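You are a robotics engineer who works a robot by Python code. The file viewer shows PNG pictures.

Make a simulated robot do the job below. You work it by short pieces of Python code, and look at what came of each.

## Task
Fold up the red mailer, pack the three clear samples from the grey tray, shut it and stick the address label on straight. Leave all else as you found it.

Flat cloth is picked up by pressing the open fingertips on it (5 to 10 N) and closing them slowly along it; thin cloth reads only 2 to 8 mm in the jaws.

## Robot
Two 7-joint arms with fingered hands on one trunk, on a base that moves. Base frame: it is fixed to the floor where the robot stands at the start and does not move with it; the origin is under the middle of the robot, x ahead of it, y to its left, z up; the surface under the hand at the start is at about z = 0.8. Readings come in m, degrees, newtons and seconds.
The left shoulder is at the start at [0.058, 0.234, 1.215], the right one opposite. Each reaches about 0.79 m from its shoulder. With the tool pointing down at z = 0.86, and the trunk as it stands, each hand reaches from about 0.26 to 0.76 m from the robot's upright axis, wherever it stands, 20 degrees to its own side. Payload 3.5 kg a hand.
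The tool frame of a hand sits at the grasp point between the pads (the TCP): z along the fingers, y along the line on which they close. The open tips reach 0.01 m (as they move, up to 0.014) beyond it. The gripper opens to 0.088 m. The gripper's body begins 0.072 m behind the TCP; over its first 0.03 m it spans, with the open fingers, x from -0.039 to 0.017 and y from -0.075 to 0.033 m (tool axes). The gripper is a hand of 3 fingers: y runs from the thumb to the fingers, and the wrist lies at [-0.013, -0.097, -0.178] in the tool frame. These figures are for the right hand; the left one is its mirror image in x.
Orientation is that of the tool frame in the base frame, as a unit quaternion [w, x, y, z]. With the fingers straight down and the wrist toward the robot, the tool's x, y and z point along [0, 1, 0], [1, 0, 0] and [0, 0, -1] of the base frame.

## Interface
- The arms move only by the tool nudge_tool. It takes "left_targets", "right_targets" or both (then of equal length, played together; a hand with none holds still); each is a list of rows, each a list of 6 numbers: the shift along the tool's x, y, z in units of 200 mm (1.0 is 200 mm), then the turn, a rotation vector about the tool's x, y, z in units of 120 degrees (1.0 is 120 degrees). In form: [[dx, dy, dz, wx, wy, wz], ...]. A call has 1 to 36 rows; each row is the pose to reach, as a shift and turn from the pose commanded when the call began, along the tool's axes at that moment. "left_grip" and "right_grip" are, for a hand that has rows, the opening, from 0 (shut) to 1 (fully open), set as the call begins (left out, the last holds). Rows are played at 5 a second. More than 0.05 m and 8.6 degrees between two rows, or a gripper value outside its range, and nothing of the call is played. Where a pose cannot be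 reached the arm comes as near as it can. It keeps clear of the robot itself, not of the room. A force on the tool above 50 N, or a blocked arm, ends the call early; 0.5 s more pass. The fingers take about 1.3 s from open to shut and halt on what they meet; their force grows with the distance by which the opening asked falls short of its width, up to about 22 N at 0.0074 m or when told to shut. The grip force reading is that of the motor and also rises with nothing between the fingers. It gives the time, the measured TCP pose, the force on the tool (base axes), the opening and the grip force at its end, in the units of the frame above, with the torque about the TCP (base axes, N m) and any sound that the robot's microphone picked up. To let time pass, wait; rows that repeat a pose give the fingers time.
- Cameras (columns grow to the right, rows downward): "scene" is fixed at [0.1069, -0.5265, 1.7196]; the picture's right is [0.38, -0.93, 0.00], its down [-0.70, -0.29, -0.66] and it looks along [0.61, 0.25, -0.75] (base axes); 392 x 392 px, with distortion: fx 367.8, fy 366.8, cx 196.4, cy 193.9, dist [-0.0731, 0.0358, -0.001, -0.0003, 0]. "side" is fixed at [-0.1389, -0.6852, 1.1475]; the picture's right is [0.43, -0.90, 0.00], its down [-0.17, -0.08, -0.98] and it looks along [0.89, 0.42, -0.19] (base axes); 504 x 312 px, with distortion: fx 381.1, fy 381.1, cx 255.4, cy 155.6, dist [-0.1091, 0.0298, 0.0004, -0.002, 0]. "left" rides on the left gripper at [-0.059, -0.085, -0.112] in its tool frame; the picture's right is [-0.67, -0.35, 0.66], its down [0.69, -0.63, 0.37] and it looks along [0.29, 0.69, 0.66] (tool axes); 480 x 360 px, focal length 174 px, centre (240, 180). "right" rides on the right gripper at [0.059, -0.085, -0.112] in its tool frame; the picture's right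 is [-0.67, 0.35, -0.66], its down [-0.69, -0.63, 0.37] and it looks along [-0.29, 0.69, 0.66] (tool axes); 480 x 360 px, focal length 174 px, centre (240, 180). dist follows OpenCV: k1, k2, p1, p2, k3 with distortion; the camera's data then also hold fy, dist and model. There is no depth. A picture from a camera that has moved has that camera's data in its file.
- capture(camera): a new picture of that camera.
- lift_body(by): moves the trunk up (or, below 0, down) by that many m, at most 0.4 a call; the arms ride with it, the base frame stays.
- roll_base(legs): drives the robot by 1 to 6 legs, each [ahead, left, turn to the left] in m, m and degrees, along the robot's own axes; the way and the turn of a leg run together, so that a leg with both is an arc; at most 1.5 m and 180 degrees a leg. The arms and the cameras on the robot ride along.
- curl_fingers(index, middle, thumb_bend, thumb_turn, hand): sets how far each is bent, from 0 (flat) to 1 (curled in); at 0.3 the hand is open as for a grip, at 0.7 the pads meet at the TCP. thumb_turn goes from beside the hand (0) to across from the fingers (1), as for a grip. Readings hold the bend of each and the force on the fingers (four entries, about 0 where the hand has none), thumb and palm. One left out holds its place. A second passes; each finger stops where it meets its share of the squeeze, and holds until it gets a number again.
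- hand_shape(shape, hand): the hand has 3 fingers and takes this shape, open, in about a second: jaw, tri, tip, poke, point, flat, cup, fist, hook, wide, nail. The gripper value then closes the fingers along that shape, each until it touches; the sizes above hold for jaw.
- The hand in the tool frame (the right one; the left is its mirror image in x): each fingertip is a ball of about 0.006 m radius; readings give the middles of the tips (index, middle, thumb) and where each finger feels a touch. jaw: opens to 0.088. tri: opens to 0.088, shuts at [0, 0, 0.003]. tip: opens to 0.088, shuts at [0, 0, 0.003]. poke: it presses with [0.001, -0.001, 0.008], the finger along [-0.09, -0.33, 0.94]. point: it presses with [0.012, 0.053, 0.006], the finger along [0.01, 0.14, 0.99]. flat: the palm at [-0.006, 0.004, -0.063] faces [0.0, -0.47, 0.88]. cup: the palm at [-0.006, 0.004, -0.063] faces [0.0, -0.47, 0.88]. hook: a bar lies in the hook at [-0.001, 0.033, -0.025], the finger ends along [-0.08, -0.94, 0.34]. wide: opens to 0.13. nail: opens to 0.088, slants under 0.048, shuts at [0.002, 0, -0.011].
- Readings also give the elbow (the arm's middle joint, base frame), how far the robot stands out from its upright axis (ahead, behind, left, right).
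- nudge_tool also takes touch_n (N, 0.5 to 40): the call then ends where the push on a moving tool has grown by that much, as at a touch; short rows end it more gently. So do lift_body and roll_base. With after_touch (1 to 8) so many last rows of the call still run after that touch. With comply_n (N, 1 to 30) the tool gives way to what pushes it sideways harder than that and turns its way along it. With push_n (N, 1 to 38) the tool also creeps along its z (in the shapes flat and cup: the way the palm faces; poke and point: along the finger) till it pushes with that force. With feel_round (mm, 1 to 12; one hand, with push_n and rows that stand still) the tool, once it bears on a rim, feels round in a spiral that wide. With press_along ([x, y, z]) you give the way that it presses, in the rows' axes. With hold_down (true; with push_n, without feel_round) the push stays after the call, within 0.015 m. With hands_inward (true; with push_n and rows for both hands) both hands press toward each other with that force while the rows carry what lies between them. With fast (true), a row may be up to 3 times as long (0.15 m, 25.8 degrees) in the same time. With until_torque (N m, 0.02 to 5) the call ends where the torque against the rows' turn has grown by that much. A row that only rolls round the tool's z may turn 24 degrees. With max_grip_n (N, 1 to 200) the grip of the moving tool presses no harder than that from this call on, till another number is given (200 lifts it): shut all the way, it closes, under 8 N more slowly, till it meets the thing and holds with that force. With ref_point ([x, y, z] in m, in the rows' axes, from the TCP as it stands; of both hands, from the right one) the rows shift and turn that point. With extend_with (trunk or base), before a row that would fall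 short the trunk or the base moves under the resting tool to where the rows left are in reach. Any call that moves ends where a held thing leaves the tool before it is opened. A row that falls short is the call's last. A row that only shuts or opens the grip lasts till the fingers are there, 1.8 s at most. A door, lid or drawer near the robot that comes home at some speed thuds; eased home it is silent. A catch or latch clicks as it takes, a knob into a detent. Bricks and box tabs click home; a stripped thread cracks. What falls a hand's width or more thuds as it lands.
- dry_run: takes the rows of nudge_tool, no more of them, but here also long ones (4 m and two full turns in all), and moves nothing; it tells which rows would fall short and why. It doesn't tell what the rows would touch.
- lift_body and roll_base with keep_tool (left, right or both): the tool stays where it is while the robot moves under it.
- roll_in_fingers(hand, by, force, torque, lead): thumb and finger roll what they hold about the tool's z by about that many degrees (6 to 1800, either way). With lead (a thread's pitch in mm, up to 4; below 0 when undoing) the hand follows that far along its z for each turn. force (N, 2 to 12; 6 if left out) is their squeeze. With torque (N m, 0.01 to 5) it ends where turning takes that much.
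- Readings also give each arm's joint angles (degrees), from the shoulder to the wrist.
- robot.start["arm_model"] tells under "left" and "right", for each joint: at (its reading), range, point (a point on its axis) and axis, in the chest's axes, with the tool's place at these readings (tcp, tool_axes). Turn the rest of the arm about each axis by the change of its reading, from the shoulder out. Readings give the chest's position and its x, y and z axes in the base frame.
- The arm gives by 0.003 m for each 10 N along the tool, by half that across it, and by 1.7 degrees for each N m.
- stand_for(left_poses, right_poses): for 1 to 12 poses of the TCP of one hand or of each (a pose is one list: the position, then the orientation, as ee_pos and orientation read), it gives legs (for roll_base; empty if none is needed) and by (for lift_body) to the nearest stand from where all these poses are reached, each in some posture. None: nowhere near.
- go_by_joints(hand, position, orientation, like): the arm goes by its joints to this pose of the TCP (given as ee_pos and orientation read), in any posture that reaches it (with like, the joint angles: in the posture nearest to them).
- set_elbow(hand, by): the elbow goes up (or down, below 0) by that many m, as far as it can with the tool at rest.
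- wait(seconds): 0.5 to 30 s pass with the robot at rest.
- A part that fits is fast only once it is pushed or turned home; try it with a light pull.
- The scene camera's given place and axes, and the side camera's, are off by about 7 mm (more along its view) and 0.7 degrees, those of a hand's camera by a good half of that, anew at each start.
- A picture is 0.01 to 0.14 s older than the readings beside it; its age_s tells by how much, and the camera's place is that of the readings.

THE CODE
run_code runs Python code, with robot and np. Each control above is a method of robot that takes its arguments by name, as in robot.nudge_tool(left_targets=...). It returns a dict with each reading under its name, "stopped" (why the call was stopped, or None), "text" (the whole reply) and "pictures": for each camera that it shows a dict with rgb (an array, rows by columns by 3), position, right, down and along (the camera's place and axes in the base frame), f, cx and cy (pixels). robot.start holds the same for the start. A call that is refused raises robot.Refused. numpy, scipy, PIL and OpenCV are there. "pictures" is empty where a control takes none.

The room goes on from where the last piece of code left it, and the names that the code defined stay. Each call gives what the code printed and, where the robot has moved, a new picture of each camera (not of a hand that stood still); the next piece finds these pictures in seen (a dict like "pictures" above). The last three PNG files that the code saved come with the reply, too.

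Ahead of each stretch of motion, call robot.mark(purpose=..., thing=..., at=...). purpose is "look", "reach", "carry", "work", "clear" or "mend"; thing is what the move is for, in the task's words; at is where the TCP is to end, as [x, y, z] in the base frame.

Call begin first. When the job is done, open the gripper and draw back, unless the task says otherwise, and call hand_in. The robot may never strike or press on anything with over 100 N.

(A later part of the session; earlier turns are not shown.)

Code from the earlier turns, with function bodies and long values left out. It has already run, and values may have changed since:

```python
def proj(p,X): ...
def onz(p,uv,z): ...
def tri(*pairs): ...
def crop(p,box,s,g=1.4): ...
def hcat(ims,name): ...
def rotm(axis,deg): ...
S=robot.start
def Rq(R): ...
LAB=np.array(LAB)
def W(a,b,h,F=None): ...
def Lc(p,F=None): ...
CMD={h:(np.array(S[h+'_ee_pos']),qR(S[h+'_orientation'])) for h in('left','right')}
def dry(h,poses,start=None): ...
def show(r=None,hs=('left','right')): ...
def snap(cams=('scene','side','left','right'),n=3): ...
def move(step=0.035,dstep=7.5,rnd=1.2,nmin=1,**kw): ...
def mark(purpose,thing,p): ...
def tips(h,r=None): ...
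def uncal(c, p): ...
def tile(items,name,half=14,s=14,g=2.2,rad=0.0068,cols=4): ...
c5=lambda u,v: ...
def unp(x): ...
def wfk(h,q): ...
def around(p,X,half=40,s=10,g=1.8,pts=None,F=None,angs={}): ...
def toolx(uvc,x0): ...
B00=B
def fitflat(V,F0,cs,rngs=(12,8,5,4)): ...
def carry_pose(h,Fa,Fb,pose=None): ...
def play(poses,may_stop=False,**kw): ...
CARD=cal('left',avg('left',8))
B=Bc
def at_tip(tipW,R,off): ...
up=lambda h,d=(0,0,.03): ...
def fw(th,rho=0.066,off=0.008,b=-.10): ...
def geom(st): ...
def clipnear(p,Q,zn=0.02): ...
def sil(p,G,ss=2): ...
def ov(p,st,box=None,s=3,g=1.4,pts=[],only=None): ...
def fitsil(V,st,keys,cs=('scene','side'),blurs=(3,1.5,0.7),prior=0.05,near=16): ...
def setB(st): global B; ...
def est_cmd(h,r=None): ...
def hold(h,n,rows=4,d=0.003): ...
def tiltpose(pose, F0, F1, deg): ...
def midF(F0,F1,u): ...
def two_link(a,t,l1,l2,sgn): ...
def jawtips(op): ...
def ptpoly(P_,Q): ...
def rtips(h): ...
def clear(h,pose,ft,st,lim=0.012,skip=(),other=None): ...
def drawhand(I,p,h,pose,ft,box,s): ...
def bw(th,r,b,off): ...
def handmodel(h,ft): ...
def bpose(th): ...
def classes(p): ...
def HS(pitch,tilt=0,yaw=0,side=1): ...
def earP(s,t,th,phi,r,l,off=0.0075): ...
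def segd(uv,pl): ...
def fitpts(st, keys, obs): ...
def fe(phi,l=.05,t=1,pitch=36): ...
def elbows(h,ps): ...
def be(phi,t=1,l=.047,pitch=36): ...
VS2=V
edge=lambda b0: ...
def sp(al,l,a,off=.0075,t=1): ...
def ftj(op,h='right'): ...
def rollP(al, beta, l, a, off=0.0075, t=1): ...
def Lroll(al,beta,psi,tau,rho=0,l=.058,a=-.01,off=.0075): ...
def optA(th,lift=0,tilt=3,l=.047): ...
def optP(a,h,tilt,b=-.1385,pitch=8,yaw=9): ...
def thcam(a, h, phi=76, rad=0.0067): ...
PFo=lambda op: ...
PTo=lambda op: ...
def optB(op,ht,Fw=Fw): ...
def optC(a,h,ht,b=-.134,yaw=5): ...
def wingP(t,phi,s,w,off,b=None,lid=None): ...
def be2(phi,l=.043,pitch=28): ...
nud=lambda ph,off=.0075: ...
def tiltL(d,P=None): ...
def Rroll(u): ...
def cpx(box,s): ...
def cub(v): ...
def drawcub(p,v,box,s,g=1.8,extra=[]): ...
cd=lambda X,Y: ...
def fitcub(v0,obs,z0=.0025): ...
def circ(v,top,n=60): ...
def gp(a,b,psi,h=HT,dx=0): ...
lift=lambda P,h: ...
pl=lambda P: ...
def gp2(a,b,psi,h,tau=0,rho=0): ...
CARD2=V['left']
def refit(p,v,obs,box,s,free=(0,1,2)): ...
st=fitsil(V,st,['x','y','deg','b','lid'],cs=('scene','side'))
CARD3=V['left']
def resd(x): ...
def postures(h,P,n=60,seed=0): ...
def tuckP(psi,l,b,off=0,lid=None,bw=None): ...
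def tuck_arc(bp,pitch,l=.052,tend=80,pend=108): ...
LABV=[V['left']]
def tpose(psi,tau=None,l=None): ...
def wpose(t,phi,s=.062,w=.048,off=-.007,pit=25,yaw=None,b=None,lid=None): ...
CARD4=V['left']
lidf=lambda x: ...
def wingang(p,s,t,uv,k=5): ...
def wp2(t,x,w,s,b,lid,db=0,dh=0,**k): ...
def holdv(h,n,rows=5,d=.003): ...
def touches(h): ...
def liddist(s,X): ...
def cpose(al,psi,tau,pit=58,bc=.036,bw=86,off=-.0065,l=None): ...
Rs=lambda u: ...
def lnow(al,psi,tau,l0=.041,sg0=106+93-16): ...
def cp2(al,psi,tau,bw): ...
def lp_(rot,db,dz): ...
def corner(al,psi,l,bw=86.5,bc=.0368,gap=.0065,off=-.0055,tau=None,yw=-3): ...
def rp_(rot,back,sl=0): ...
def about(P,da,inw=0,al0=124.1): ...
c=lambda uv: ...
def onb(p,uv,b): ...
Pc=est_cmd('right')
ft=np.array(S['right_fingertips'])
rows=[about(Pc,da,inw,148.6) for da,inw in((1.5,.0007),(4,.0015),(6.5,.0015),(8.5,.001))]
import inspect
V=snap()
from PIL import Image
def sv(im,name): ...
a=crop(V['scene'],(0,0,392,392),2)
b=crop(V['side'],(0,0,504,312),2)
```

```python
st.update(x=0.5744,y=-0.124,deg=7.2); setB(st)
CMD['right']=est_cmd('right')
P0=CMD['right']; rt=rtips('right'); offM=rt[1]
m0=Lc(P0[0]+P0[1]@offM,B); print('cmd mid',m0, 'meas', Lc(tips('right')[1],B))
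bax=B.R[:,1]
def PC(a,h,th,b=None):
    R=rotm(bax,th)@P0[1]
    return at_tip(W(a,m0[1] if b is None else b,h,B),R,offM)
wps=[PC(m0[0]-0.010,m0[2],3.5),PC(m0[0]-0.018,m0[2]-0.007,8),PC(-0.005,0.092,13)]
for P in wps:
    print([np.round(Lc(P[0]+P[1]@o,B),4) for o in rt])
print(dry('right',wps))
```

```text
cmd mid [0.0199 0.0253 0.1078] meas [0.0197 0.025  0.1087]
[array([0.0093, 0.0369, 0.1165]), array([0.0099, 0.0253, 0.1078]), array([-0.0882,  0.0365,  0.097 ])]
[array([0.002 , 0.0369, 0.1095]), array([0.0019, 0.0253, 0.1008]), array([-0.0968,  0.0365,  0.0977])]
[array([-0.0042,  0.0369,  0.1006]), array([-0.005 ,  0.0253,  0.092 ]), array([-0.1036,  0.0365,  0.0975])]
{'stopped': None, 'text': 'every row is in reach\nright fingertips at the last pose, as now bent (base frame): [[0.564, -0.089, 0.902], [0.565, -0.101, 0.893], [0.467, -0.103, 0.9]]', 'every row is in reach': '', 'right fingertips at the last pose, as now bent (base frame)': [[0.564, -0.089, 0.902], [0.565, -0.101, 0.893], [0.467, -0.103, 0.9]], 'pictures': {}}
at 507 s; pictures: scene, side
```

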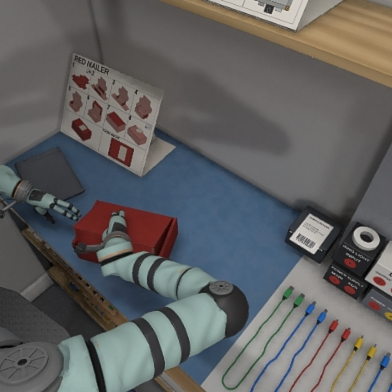

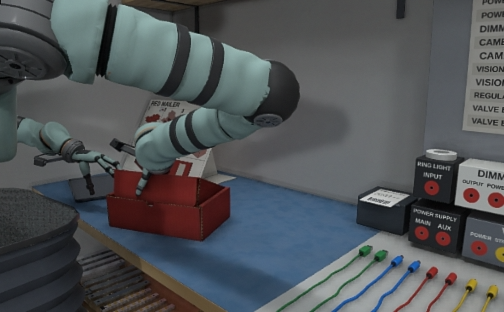

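```python
wps=[PC(m0[0]-0.010,m0[2],3.5),PC(m0[0]-0.018,m0[2]-0.007,8),PC(-0.005,0.093,12.5),PC(-0.007,0.0865,15.5)]
mark('work','lid of the red mailer',wps[-1][0])
r=move(right=wps,step=0.005,dstep=2.5,may_stop=True,touch_n=9)
show(hs=('right',))
print([np.round(Lc(t,B),4) for t in tips('right')])
V=snap()
hcat([crop(V['scene'],(40,160,220,290),5),crop(V['side'],(80,130,260,260),5)],'a.png')
hcat([crop(V['left'],(0,0,480,360),2),crop(V['right'],(0,0,480,360),2)],'b.png')
```

```text
t 510.7 stopped None
  >> right_touch: [-, [-0.0128, 0.0513, 0.0106], -]
  >> right joints allow a turn about the tool's z of: [60.0, -340.0]
  right [-0.0581  0.0319  0.0971] cmd [-0.0569  0.0324  0.0954] F [ 0.8 -1.3  3. ] op 0.0783 ff [0.0, 2.9, 0.0, 0.0, 0.0, 0.0] q [80, 45, -98, 116, 32, -45, 134]
[array([-0.0069,  0.0362,  0.0968]), array([-0.0108,  0.0239,  0.0876]), array([-0.1082,  0.0336,  0.0979])]
at 517 s; pictures: scene, right, side, a.png, b.png
```

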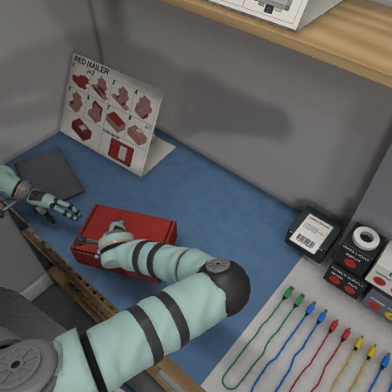

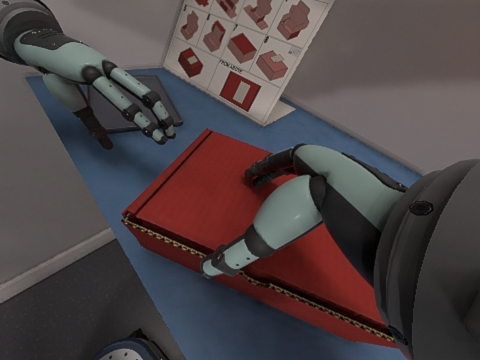

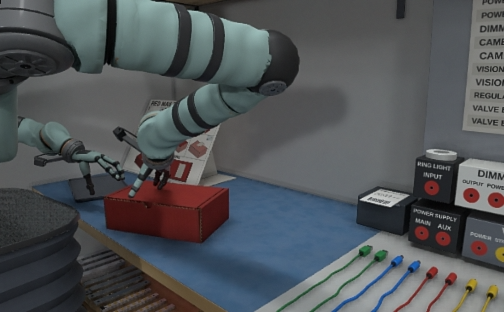

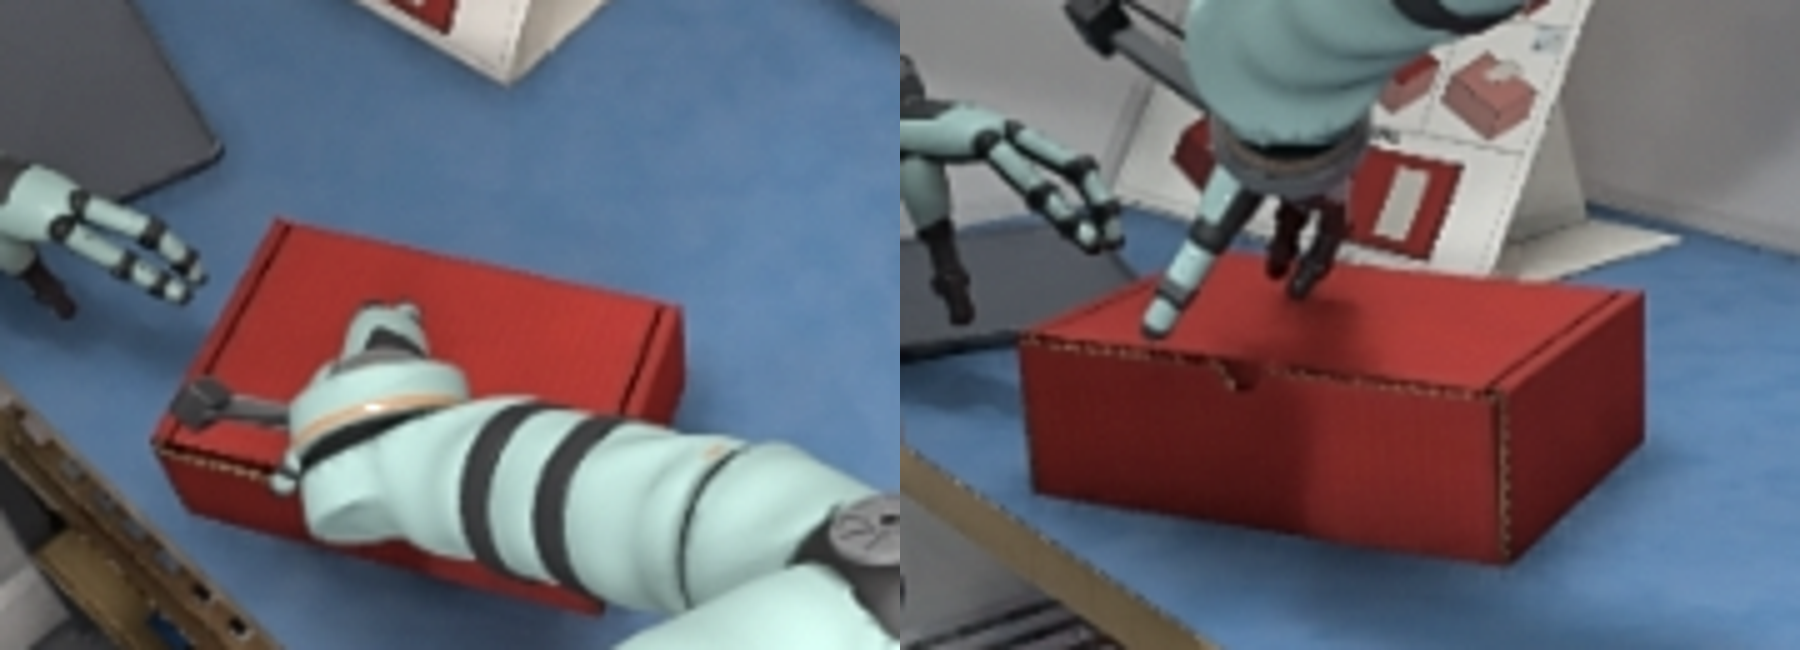

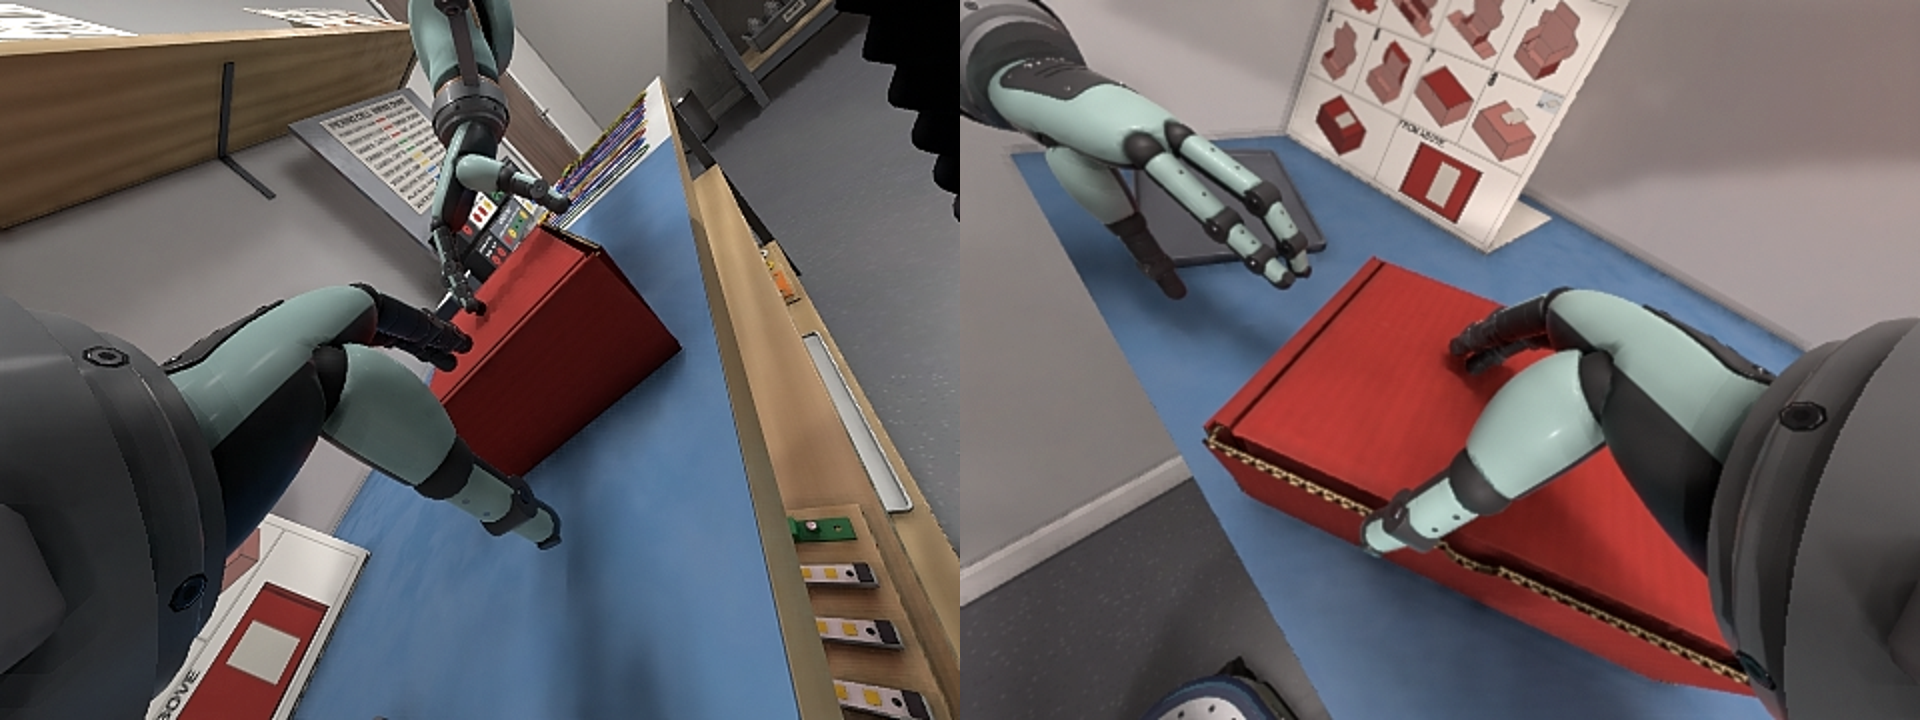

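```python
Pn=lift(CMD['right'],-0.0055)
mark('work','lid of the red mailer',Pn[0])
r=move(right=[Pn],step=0.0012,dstep=2.5,may_stop=True,touch_n=5)
show(hs=('right',))
print([np.round(Lc(t,B),4) for t in tips('right')])
V=snap()
hcat([crop(V['scene'],(40,160,220,290),5),crop(V['side'],(80,130,260,260),5)],'a.png')
hcat([crop(V['left'],(160,80,400,260),4),crop(V['right'],(100,110,420,350),3)],'b.png')
```

```text
Traceback (most recent call last):
  File "code210", line 3, in <module>
    r=move(right=[Pn],step=0.0012,dstep=2.5,may_stop=True,touch_n=5)
  File "code14", line 31, in move
    return play(plan(paths,step,dstep,rnd,nmin),**kw)
  File "code30", line 4, in play
    r=_play(poses,**kw)
  File "code14", line 22, in play
    t=robot.dry_run(**args)['text']
      ~~~~~~~~~~~~~^^^^^^^^
Refused: the rows must be a list of 1 to 36 entries
at 517 s; pictures: none, as the robot has not moved
```

```python
print(Pn[0]-CMD['right'][0], Lc(Pn[0],B))
import dis
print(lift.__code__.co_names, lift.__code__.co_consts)
```

```text
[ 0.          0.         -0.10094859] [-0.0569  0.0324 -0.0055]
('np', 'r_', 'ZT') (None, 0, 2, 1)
at 517 s; pictures: none, as the robot has not moved
```

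```python
def sh(P,d): return (P[0]+np.array(d,float),P[1])
Pn=sh(CMD['right'],(0,0,-0.0055))
mark('work','lid of the red mailer',Pn[0])
r=move(right=[Pn],step=0.0012,dstep=2.5,may_stop=True,touch_n=5)
show(hs=('right',))
print([np.round(Lc(t,B),4) for t in tips('right')])
V=snap()
hcat([crop(V['scene'],(40,160,220,290),5),crop(V['side'],(80,130,260,260),5)],'a.png')
hcat([crop(V['left'],(160,80,400,260),4),crop(V['right'],(100,110,420,350),3)],'b.png')
```

```text
t 520.3 stopped stopped in row 6 (right hand): the force on the tool changed by as much as was asked; the commanded pose now lies on the row's line, as far along as the tool got
  >> right_touch: [-, [-0.0131, 0.0529, 0.0101], -]
  >> right joints allow a turn about the tool's z of: [60.0, -340.0]
  >> stopped in row 6 (right hand): the force on the tool changed by as much as was asked; the commanded pose now lies on the row's line, as far along as the tool got
  right [-0.0564  0.0313  0.0942] cmd [-0.0564  0.0313  0.0942] F [0.3 0.5 0.2] op 0.0784 ff [0.0, 1.4, 0.1, 0.0, 0.0, 0.0] q [80, 45, -98, 116, 32, -45, 133]
[array([-0.0053,  0.0355,  0.0938]), array([-0.0071,  0.0241,  0.0864]), array([-0.1066,  0.0331,  0.095 ])]
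at 527 s; pictures: scene, side, a.png, b.png
```

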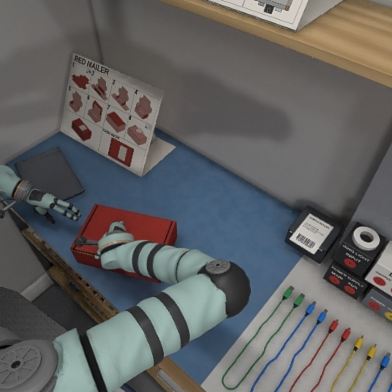

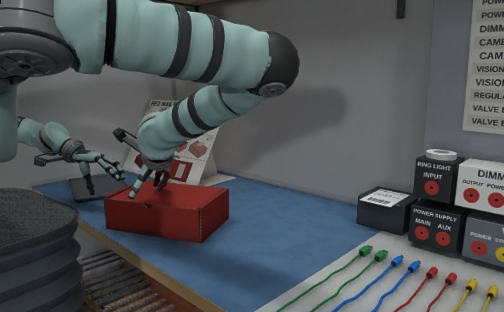

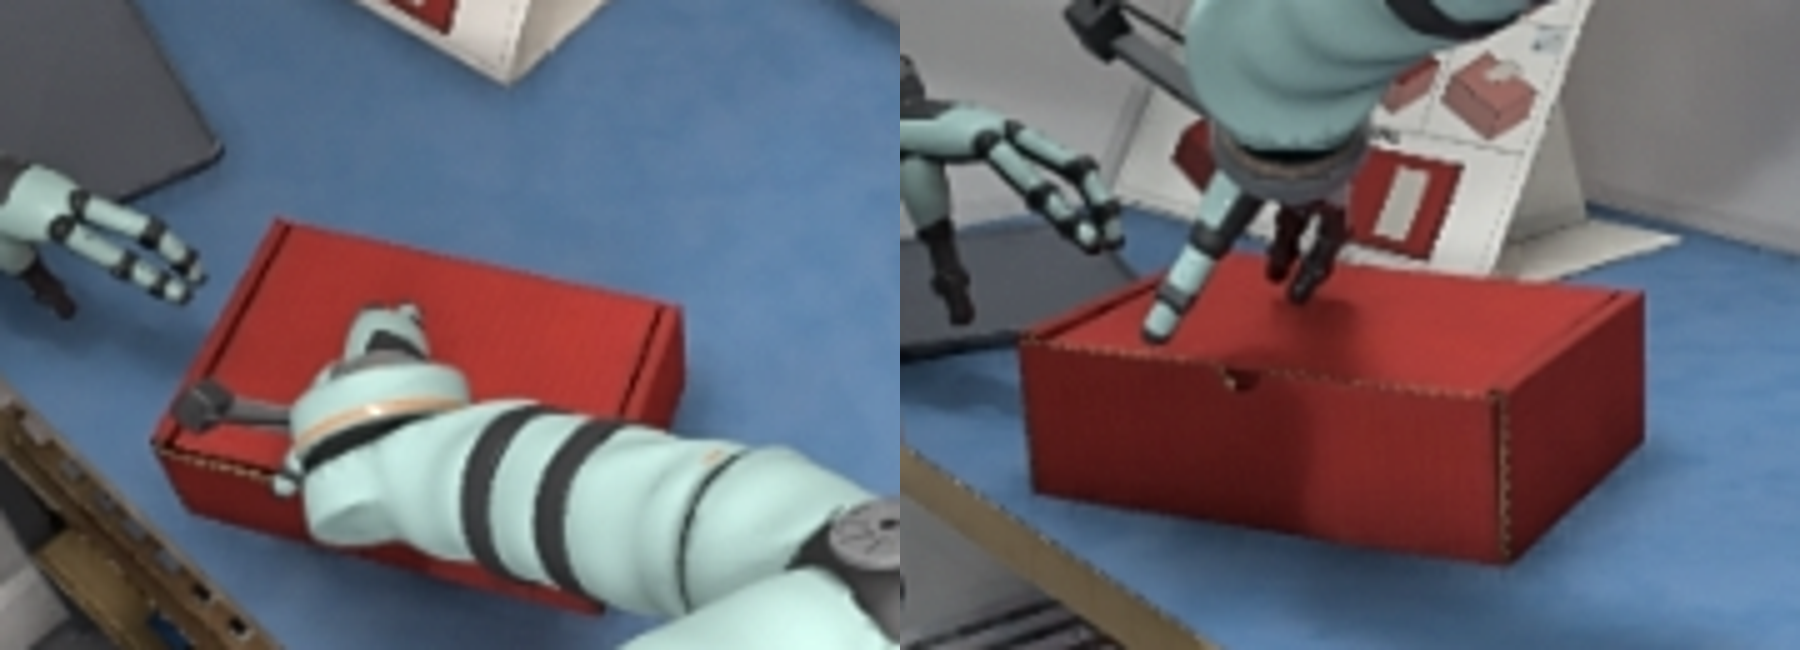

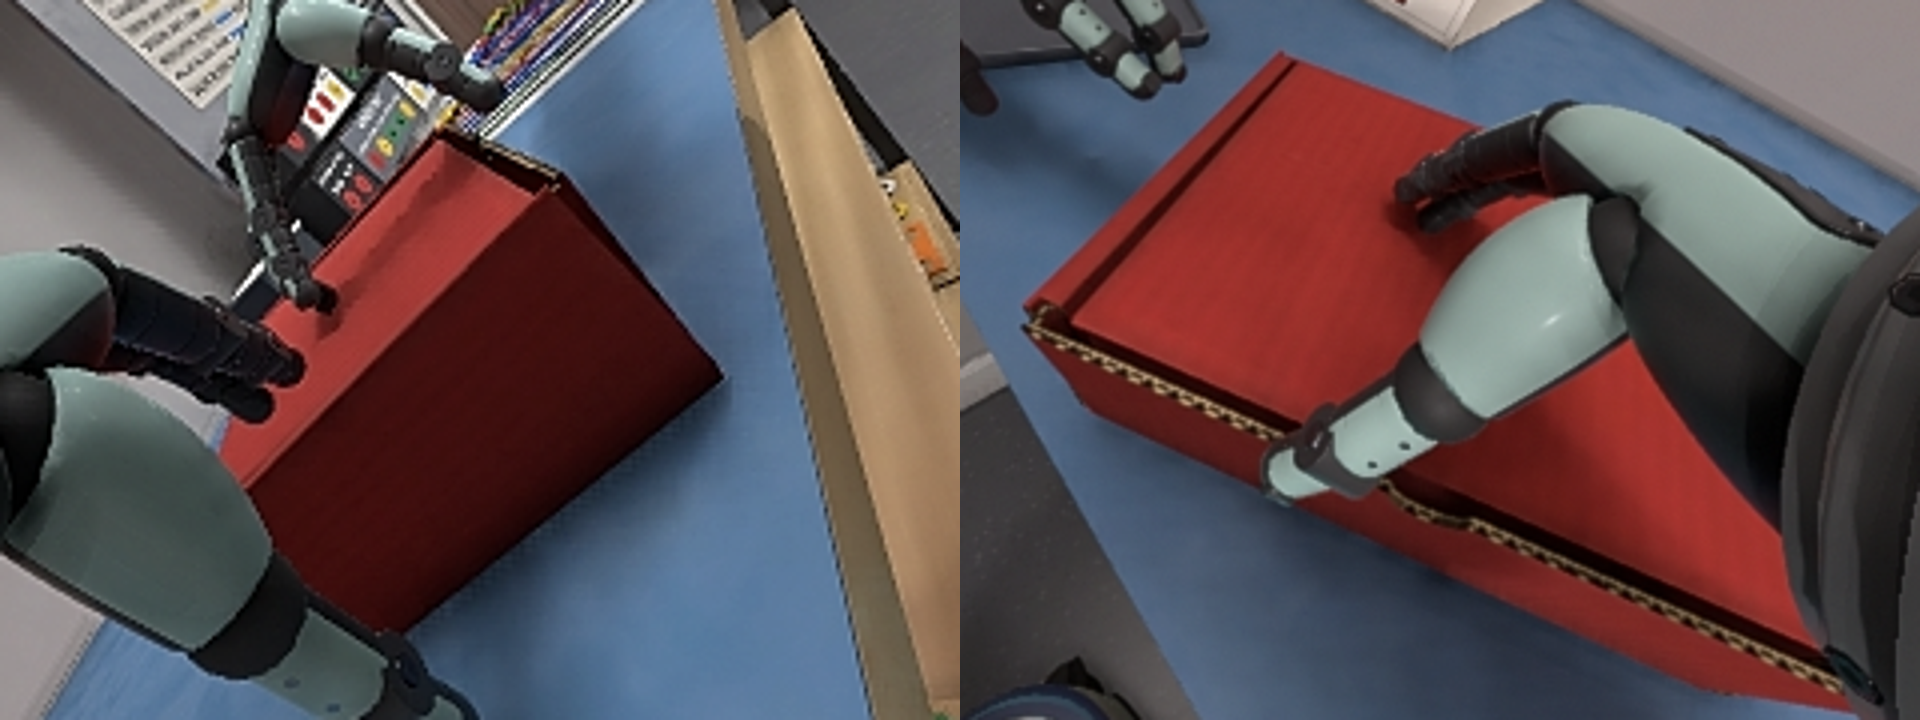

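```python
VC=V
cands={'CARD':CARD,'CARD2':CARD2,'CARD3':CARD3,'CARD4':CARD4,'VS2l':VS2['left'],'Vl':V['left'],'Vr':V['right']}
for k,v in cands.items():
    print(k,type(v), list(v.keys())[:10] if isinstance(v,dict) else None)
```

```text
CARD <class 'dict'> ['position', 'right', 'down', 'along', 'f', 'cx', 'cy', 'age_s', 'rgb']
CARD2 <class 'dict'> ['position', 'right', 'down', 'along', 'f', 'cx', 'cy', 'age_s', 'rgb']
CARD3 <class 'dict'> ['position', 'right', 'down', 'along', 'f', 'cx', 'cy', 'age_s', 'rgb']
CARD4 <class 'dict'> ['position', 'right', 'down', 'along', 'f', 'cx', 'cy', 'age_s', 'rgb']
VS2l <class 'dict'> ['position', 'right', 'down', 'along', 'f', 'cx', 'cy', 'age_s', 'rgb']
Vl <class 'dict'> ['position', 'right', 'down', 'along', 'f', 'cx', 'cy', 'age_s', 'rgb']
Vr <class 'dict'> ['position', 'right', 'down', 'along', 'f', 'cx', 'cy', 'age_s', 'rgb']
at 527 s; pictures: none, as the robot has not moved
```

```python
ims=[np.array(v['rgb']) for v in cands.values()]
ims=[im for im in ims]
import cv2
rows=[np.hstack(ims[:4]),np.hstack(ims[4:]+[np.zeros_like(ims[0])])]
Image.fromarray(np.vstack(rows).astype(np.uint8)).save('a.png')
```

```text
at 527 s; pictures: a.png
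```

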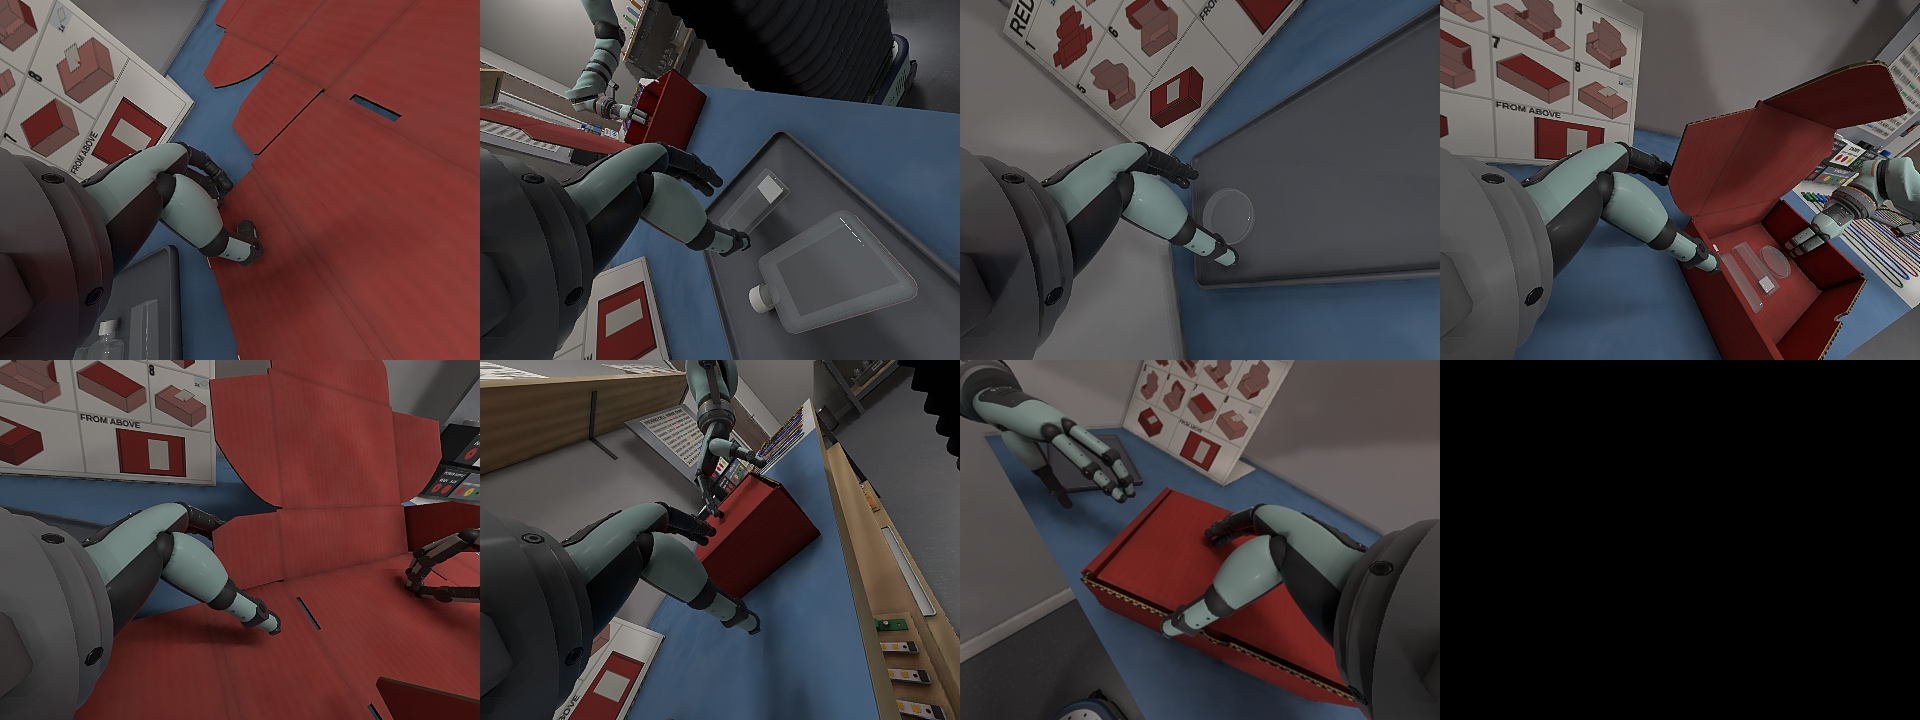

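```python
a=crop(CARD2,(100,270,180,360),10); b=crop(VS2['left'],(105,55,200,130),10)
hcat([a,b],'a.png')
a=crop(CARD,(0,0,200,180),5); b=crop(CARD3,(160,40,280,150),8)
hcat([a,b],'b.png')
a=crop(CARD4,(130,50,210,130),10); b=crop(VS2['left'],(140,0,220,80),10)
hcat([a,b],'c.png')
```

```text
at 527 s; pictures: a.png, b.png, c.png
```

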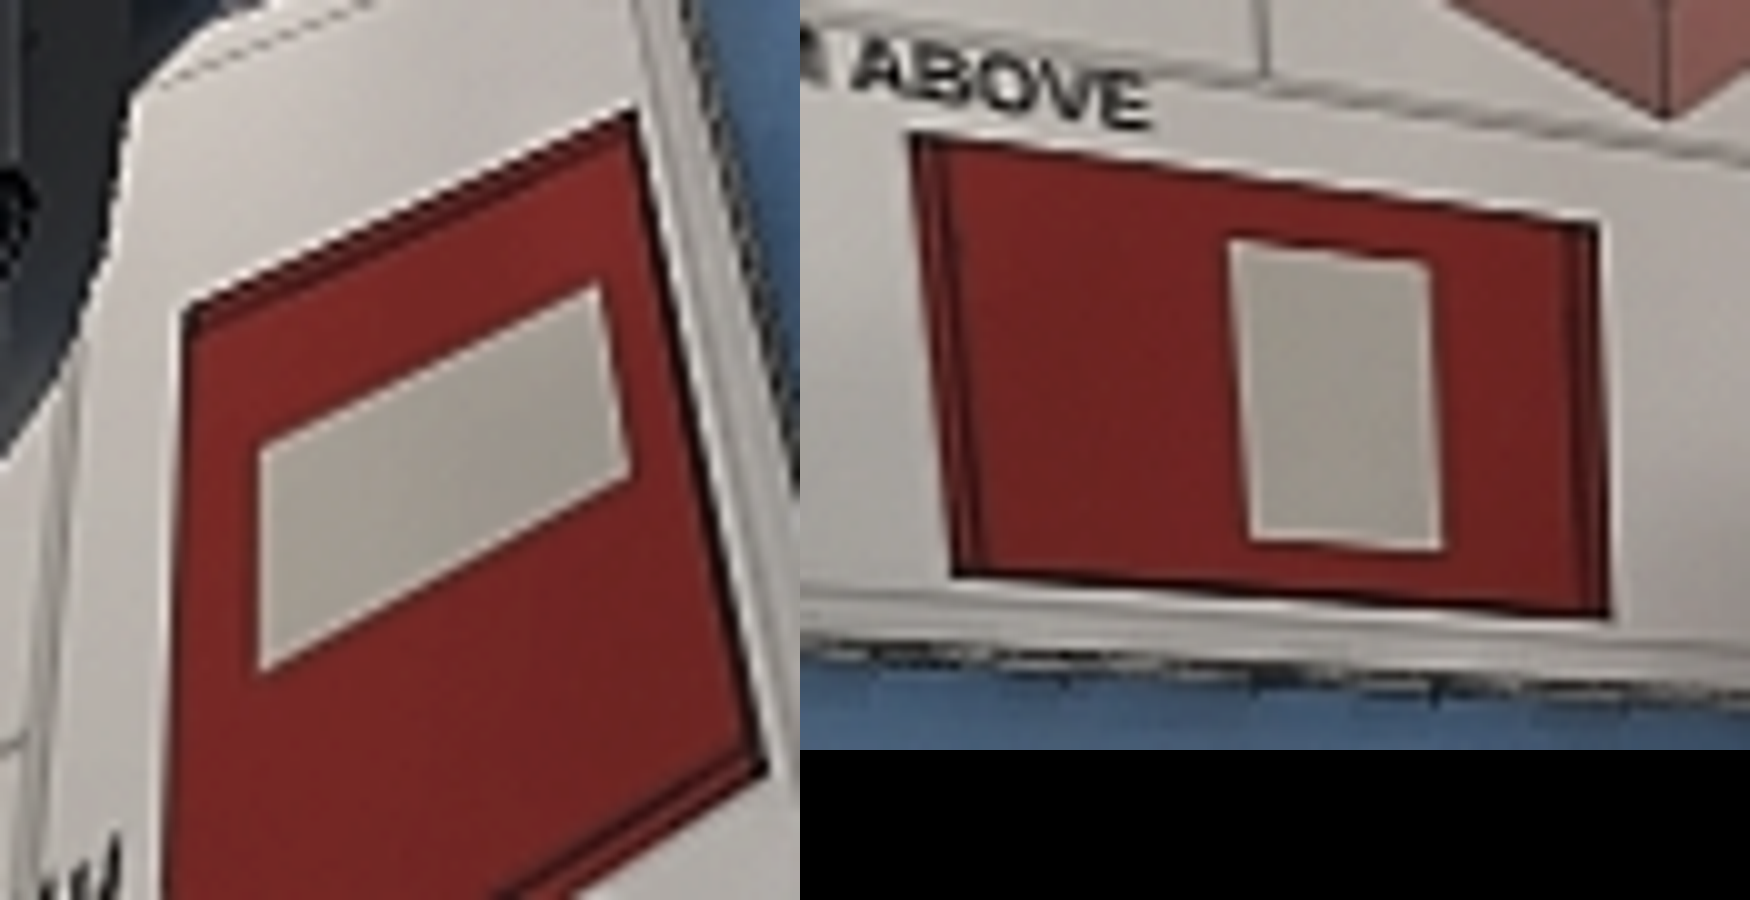

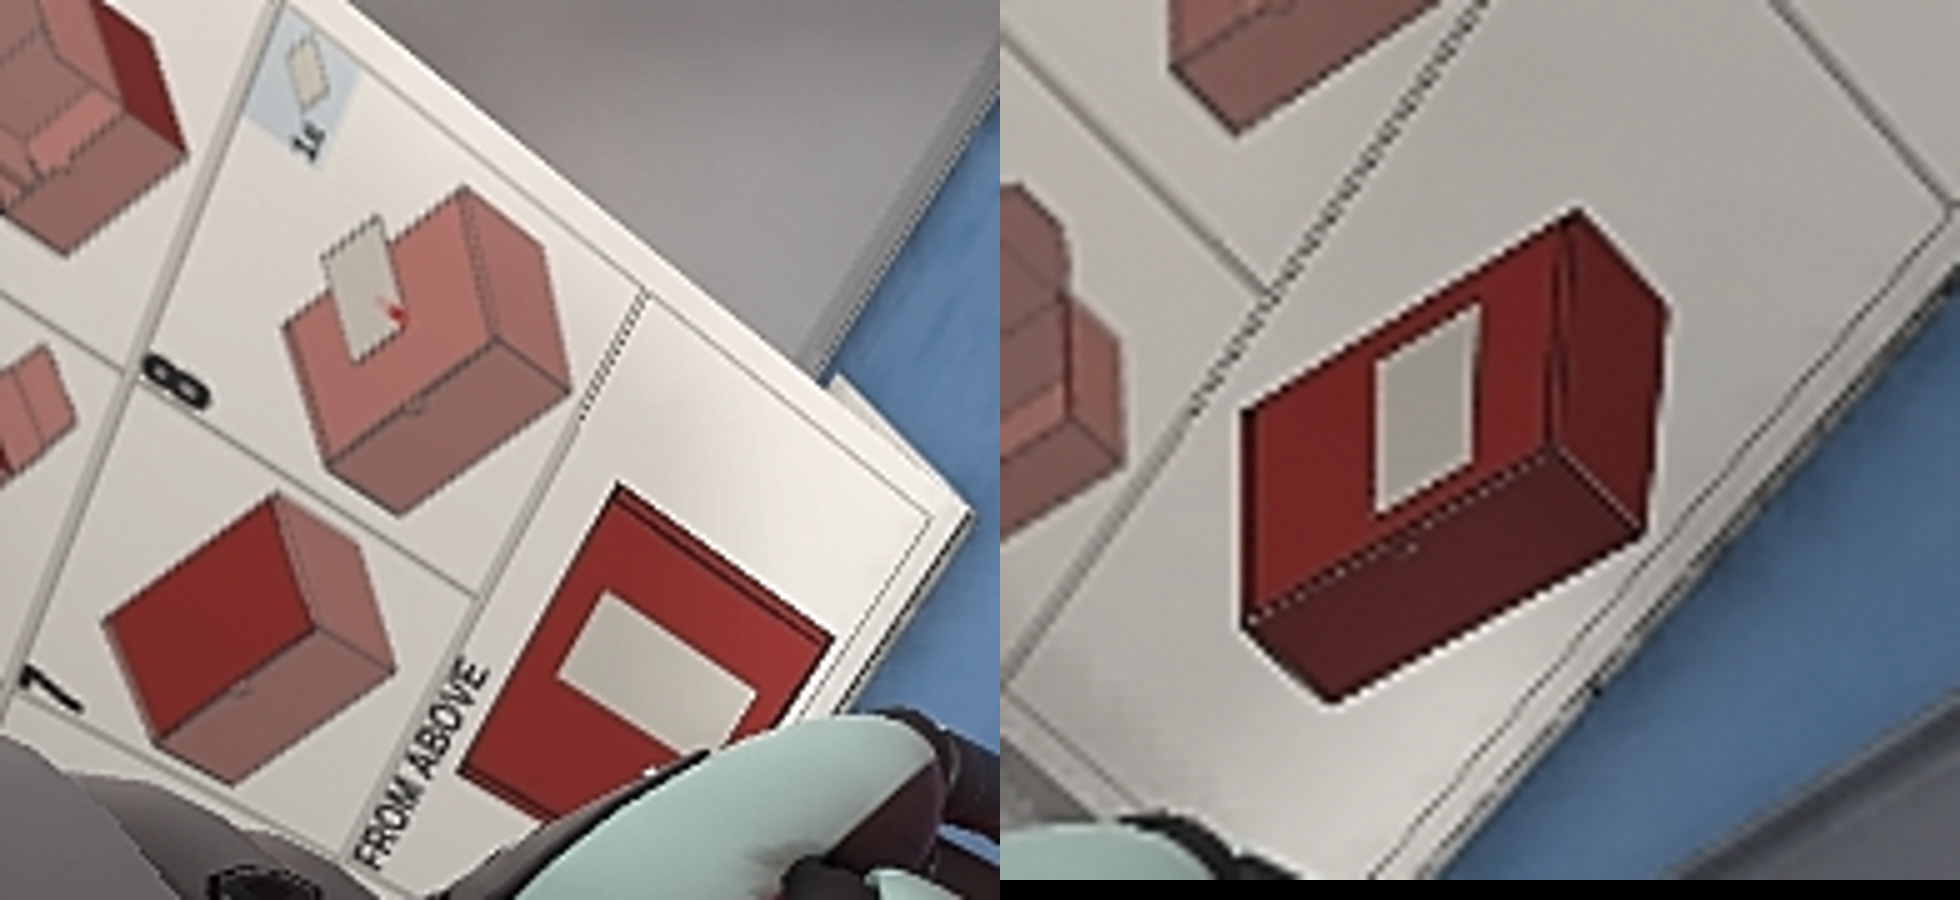

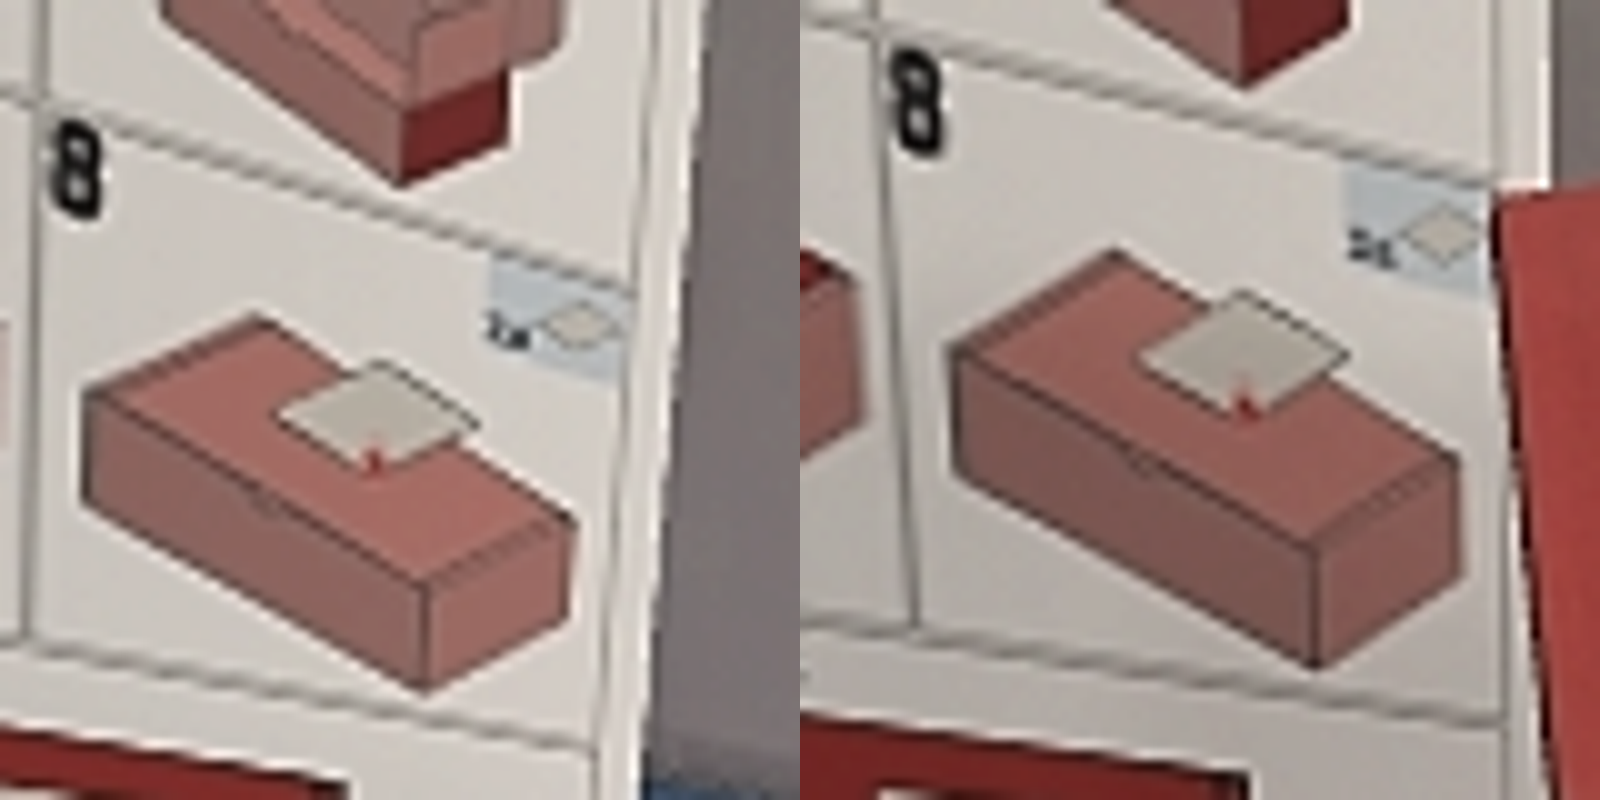

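```python
src=np.float32([[908,131],[1600,224],[1613,622],[952,576]])
dst=np.float32([[0.083,0.1255],[0.083,-0.1255],[-0.083,-0.1255],[-0.083,0.1255]])
Hm=cv2.getPerspectiveTransform(src,dst)
lab=np.float32([[1228,239],[1430,264],[1445,552],[1250,538]])
q=cv2.perspectiveTransform(lab[None],Hm)[0]; print(q, q.mean(0), q[0]-q[3], q[0]-q[1])
print('LAB',LAB, [Lc(np.array(p),B00) for p in LAB])
V=snap(('scene','side'),5)
hcat([crop(V['scene'],(275,195,355,275),11),crop(V['side'],(345,170,425,250),11)],'a.png')
print(type(LABV), [type(v) for v in LABV])
```

```text
[[ 0.05818136  0.01769262]
 [ 0.05823191 -0.05753489]
 [-0.05845768 -0.05784928]
 [-0.05901809  0.01716111]] [-0.00026562 -0.02013261] [0.11719944 0.00053151] [-5.0548464e-05  7.5227514e-02]
LAB [[ 0.8372949  -0.58426049  0.8752977 ]
 [ 0.8164498  -0.65989082  0.87361003]
 [ 0.70479317 -0.62500681  0.87337429]
 [ 0.72913236 -0.55063678  0.87319099]] [array([ 0.3463, -0.3137,  0.0741]), array([ 0.3466, -0.3921,  0.0724]), array([ 0.2297, -0.3886,  0.0722]), array([ 0.2331, -0.3104,  0.072 ])]
<class 'list'> [<class 'dict'>, <class 'dict'>]
at 533 s; pictures: a.png
```

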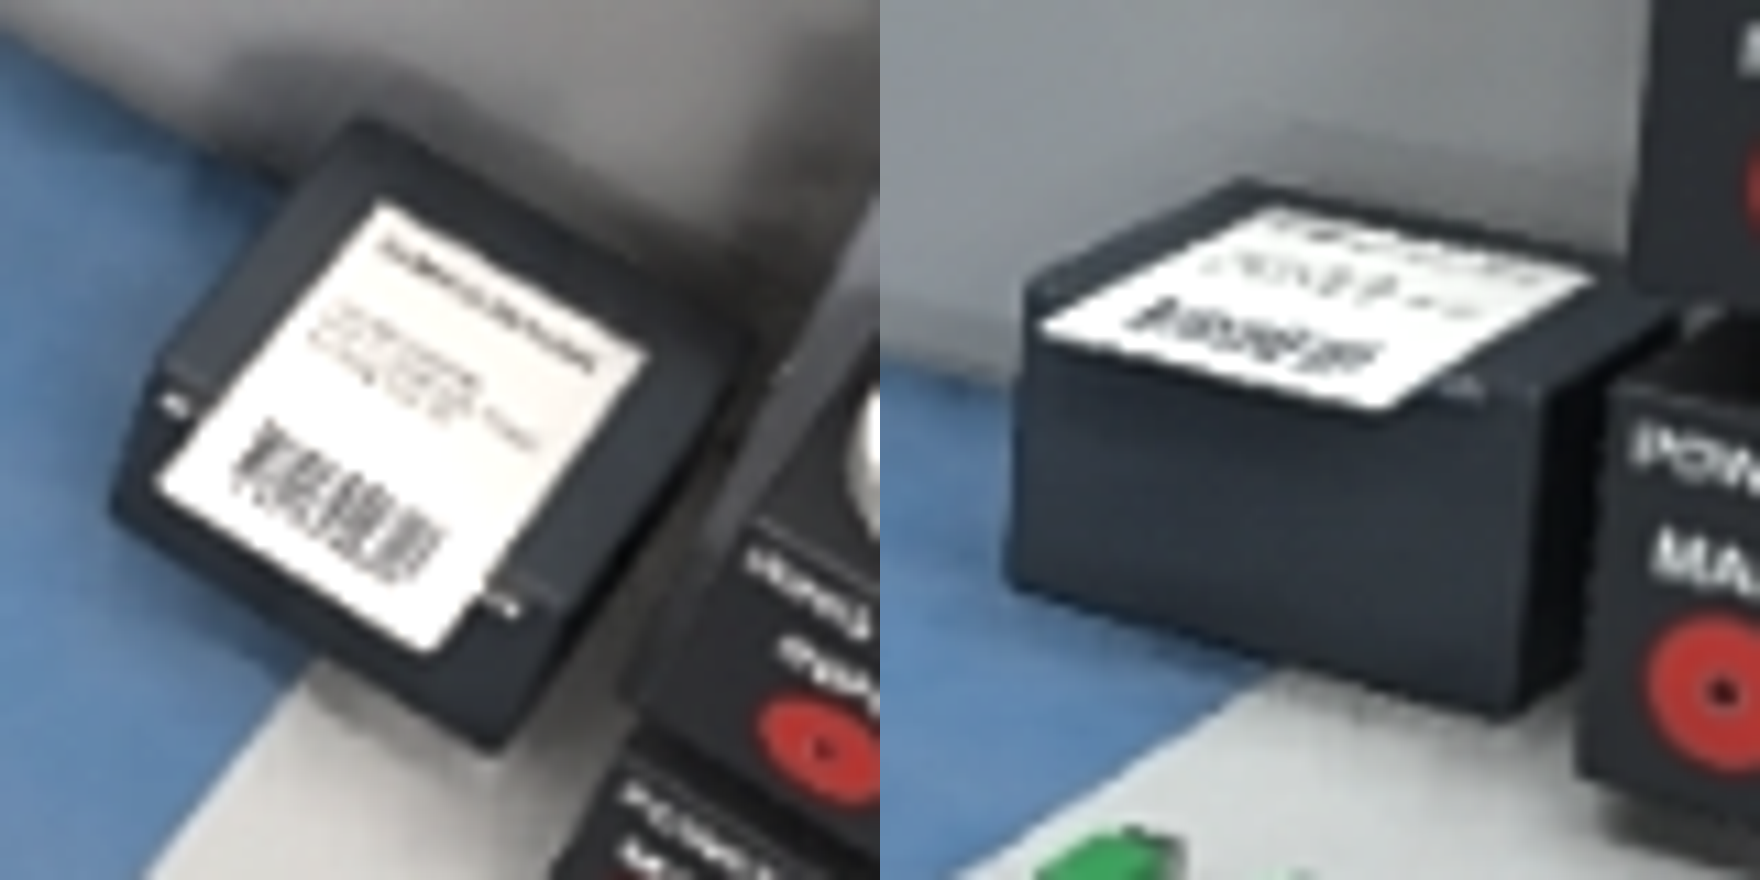

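```python
def cs(o,s,uv): return (o[0]+uv[0]/s-0.5,o[1]+uv[1]/s-0.5)
S1=lambda uv: cs((275,195),11,uv); S2=lambda uv: cs((345,170),11,(uv[0]-880,uv[1]))
prs={'lFL':((380,200),(1272,205)),'lFR':((652,352),(1600,275)),'lNR':((428,655),(1388,410)),'lNL':((155,488),(1038,328)),
'dFL':((362,112),(1240,175)),'dNL':((160,365),(1025,285)),'dNR':((560,598),(1545,385)),'bNL':((108,512),(1005,583)),'bNR':((495,755),(1510,720)),'pR':((520,612),(1487,393))}
for k,(u1,u2) in prs.items():
    t=tri((V['scene'],S1(u1)),(V['side'],S2(u2)))
    p=t[0] if isinstance(t,tuple) else t
    print(k,np.round(Lc(p,B00),4), t[1] if isinstance(t,tuple) else '')
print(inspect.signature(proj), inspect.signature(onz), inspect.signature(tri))
st.update(lid=91,tuck=90,wR=90,wL=90,f=88)
print(geom(st).keys() if isinstance(geom(st),dict) else type(geom(st)))
a=ov(V['scene'],st,(40,160,220,290),5); b=ov(V['side'],st,(80,130,260,260),5); hcat([a,b],'a.png')
hcat([crop(LABV[0],(0,0,480,360),2),crop(LABV[1],(0,0,480,360),2)],'b.png')
```

```text
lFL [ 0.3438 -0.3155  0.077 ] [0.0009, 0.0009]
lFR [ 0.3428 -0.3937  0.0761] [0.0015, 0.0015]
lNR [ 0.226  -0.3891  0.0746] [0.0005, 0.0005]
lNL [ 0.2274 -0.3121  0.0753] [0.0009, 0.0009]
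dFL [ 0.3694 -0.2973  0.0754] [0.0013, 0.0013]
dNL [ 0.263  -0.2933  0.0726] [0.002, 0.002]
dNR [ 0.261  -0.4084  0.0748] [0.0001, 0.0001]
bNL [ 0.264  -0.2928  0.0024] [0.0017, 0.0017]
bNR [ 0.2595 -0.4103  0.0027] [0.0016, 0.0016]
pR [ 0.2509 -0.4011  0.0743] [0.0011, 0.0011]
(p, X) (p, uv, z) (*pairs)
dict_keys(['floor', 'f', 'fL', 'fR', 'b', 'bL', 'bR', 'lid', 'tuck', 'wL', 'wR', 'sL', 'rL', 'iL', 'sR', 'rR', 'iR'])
at 533 s; pictures: a.png, b.png
```

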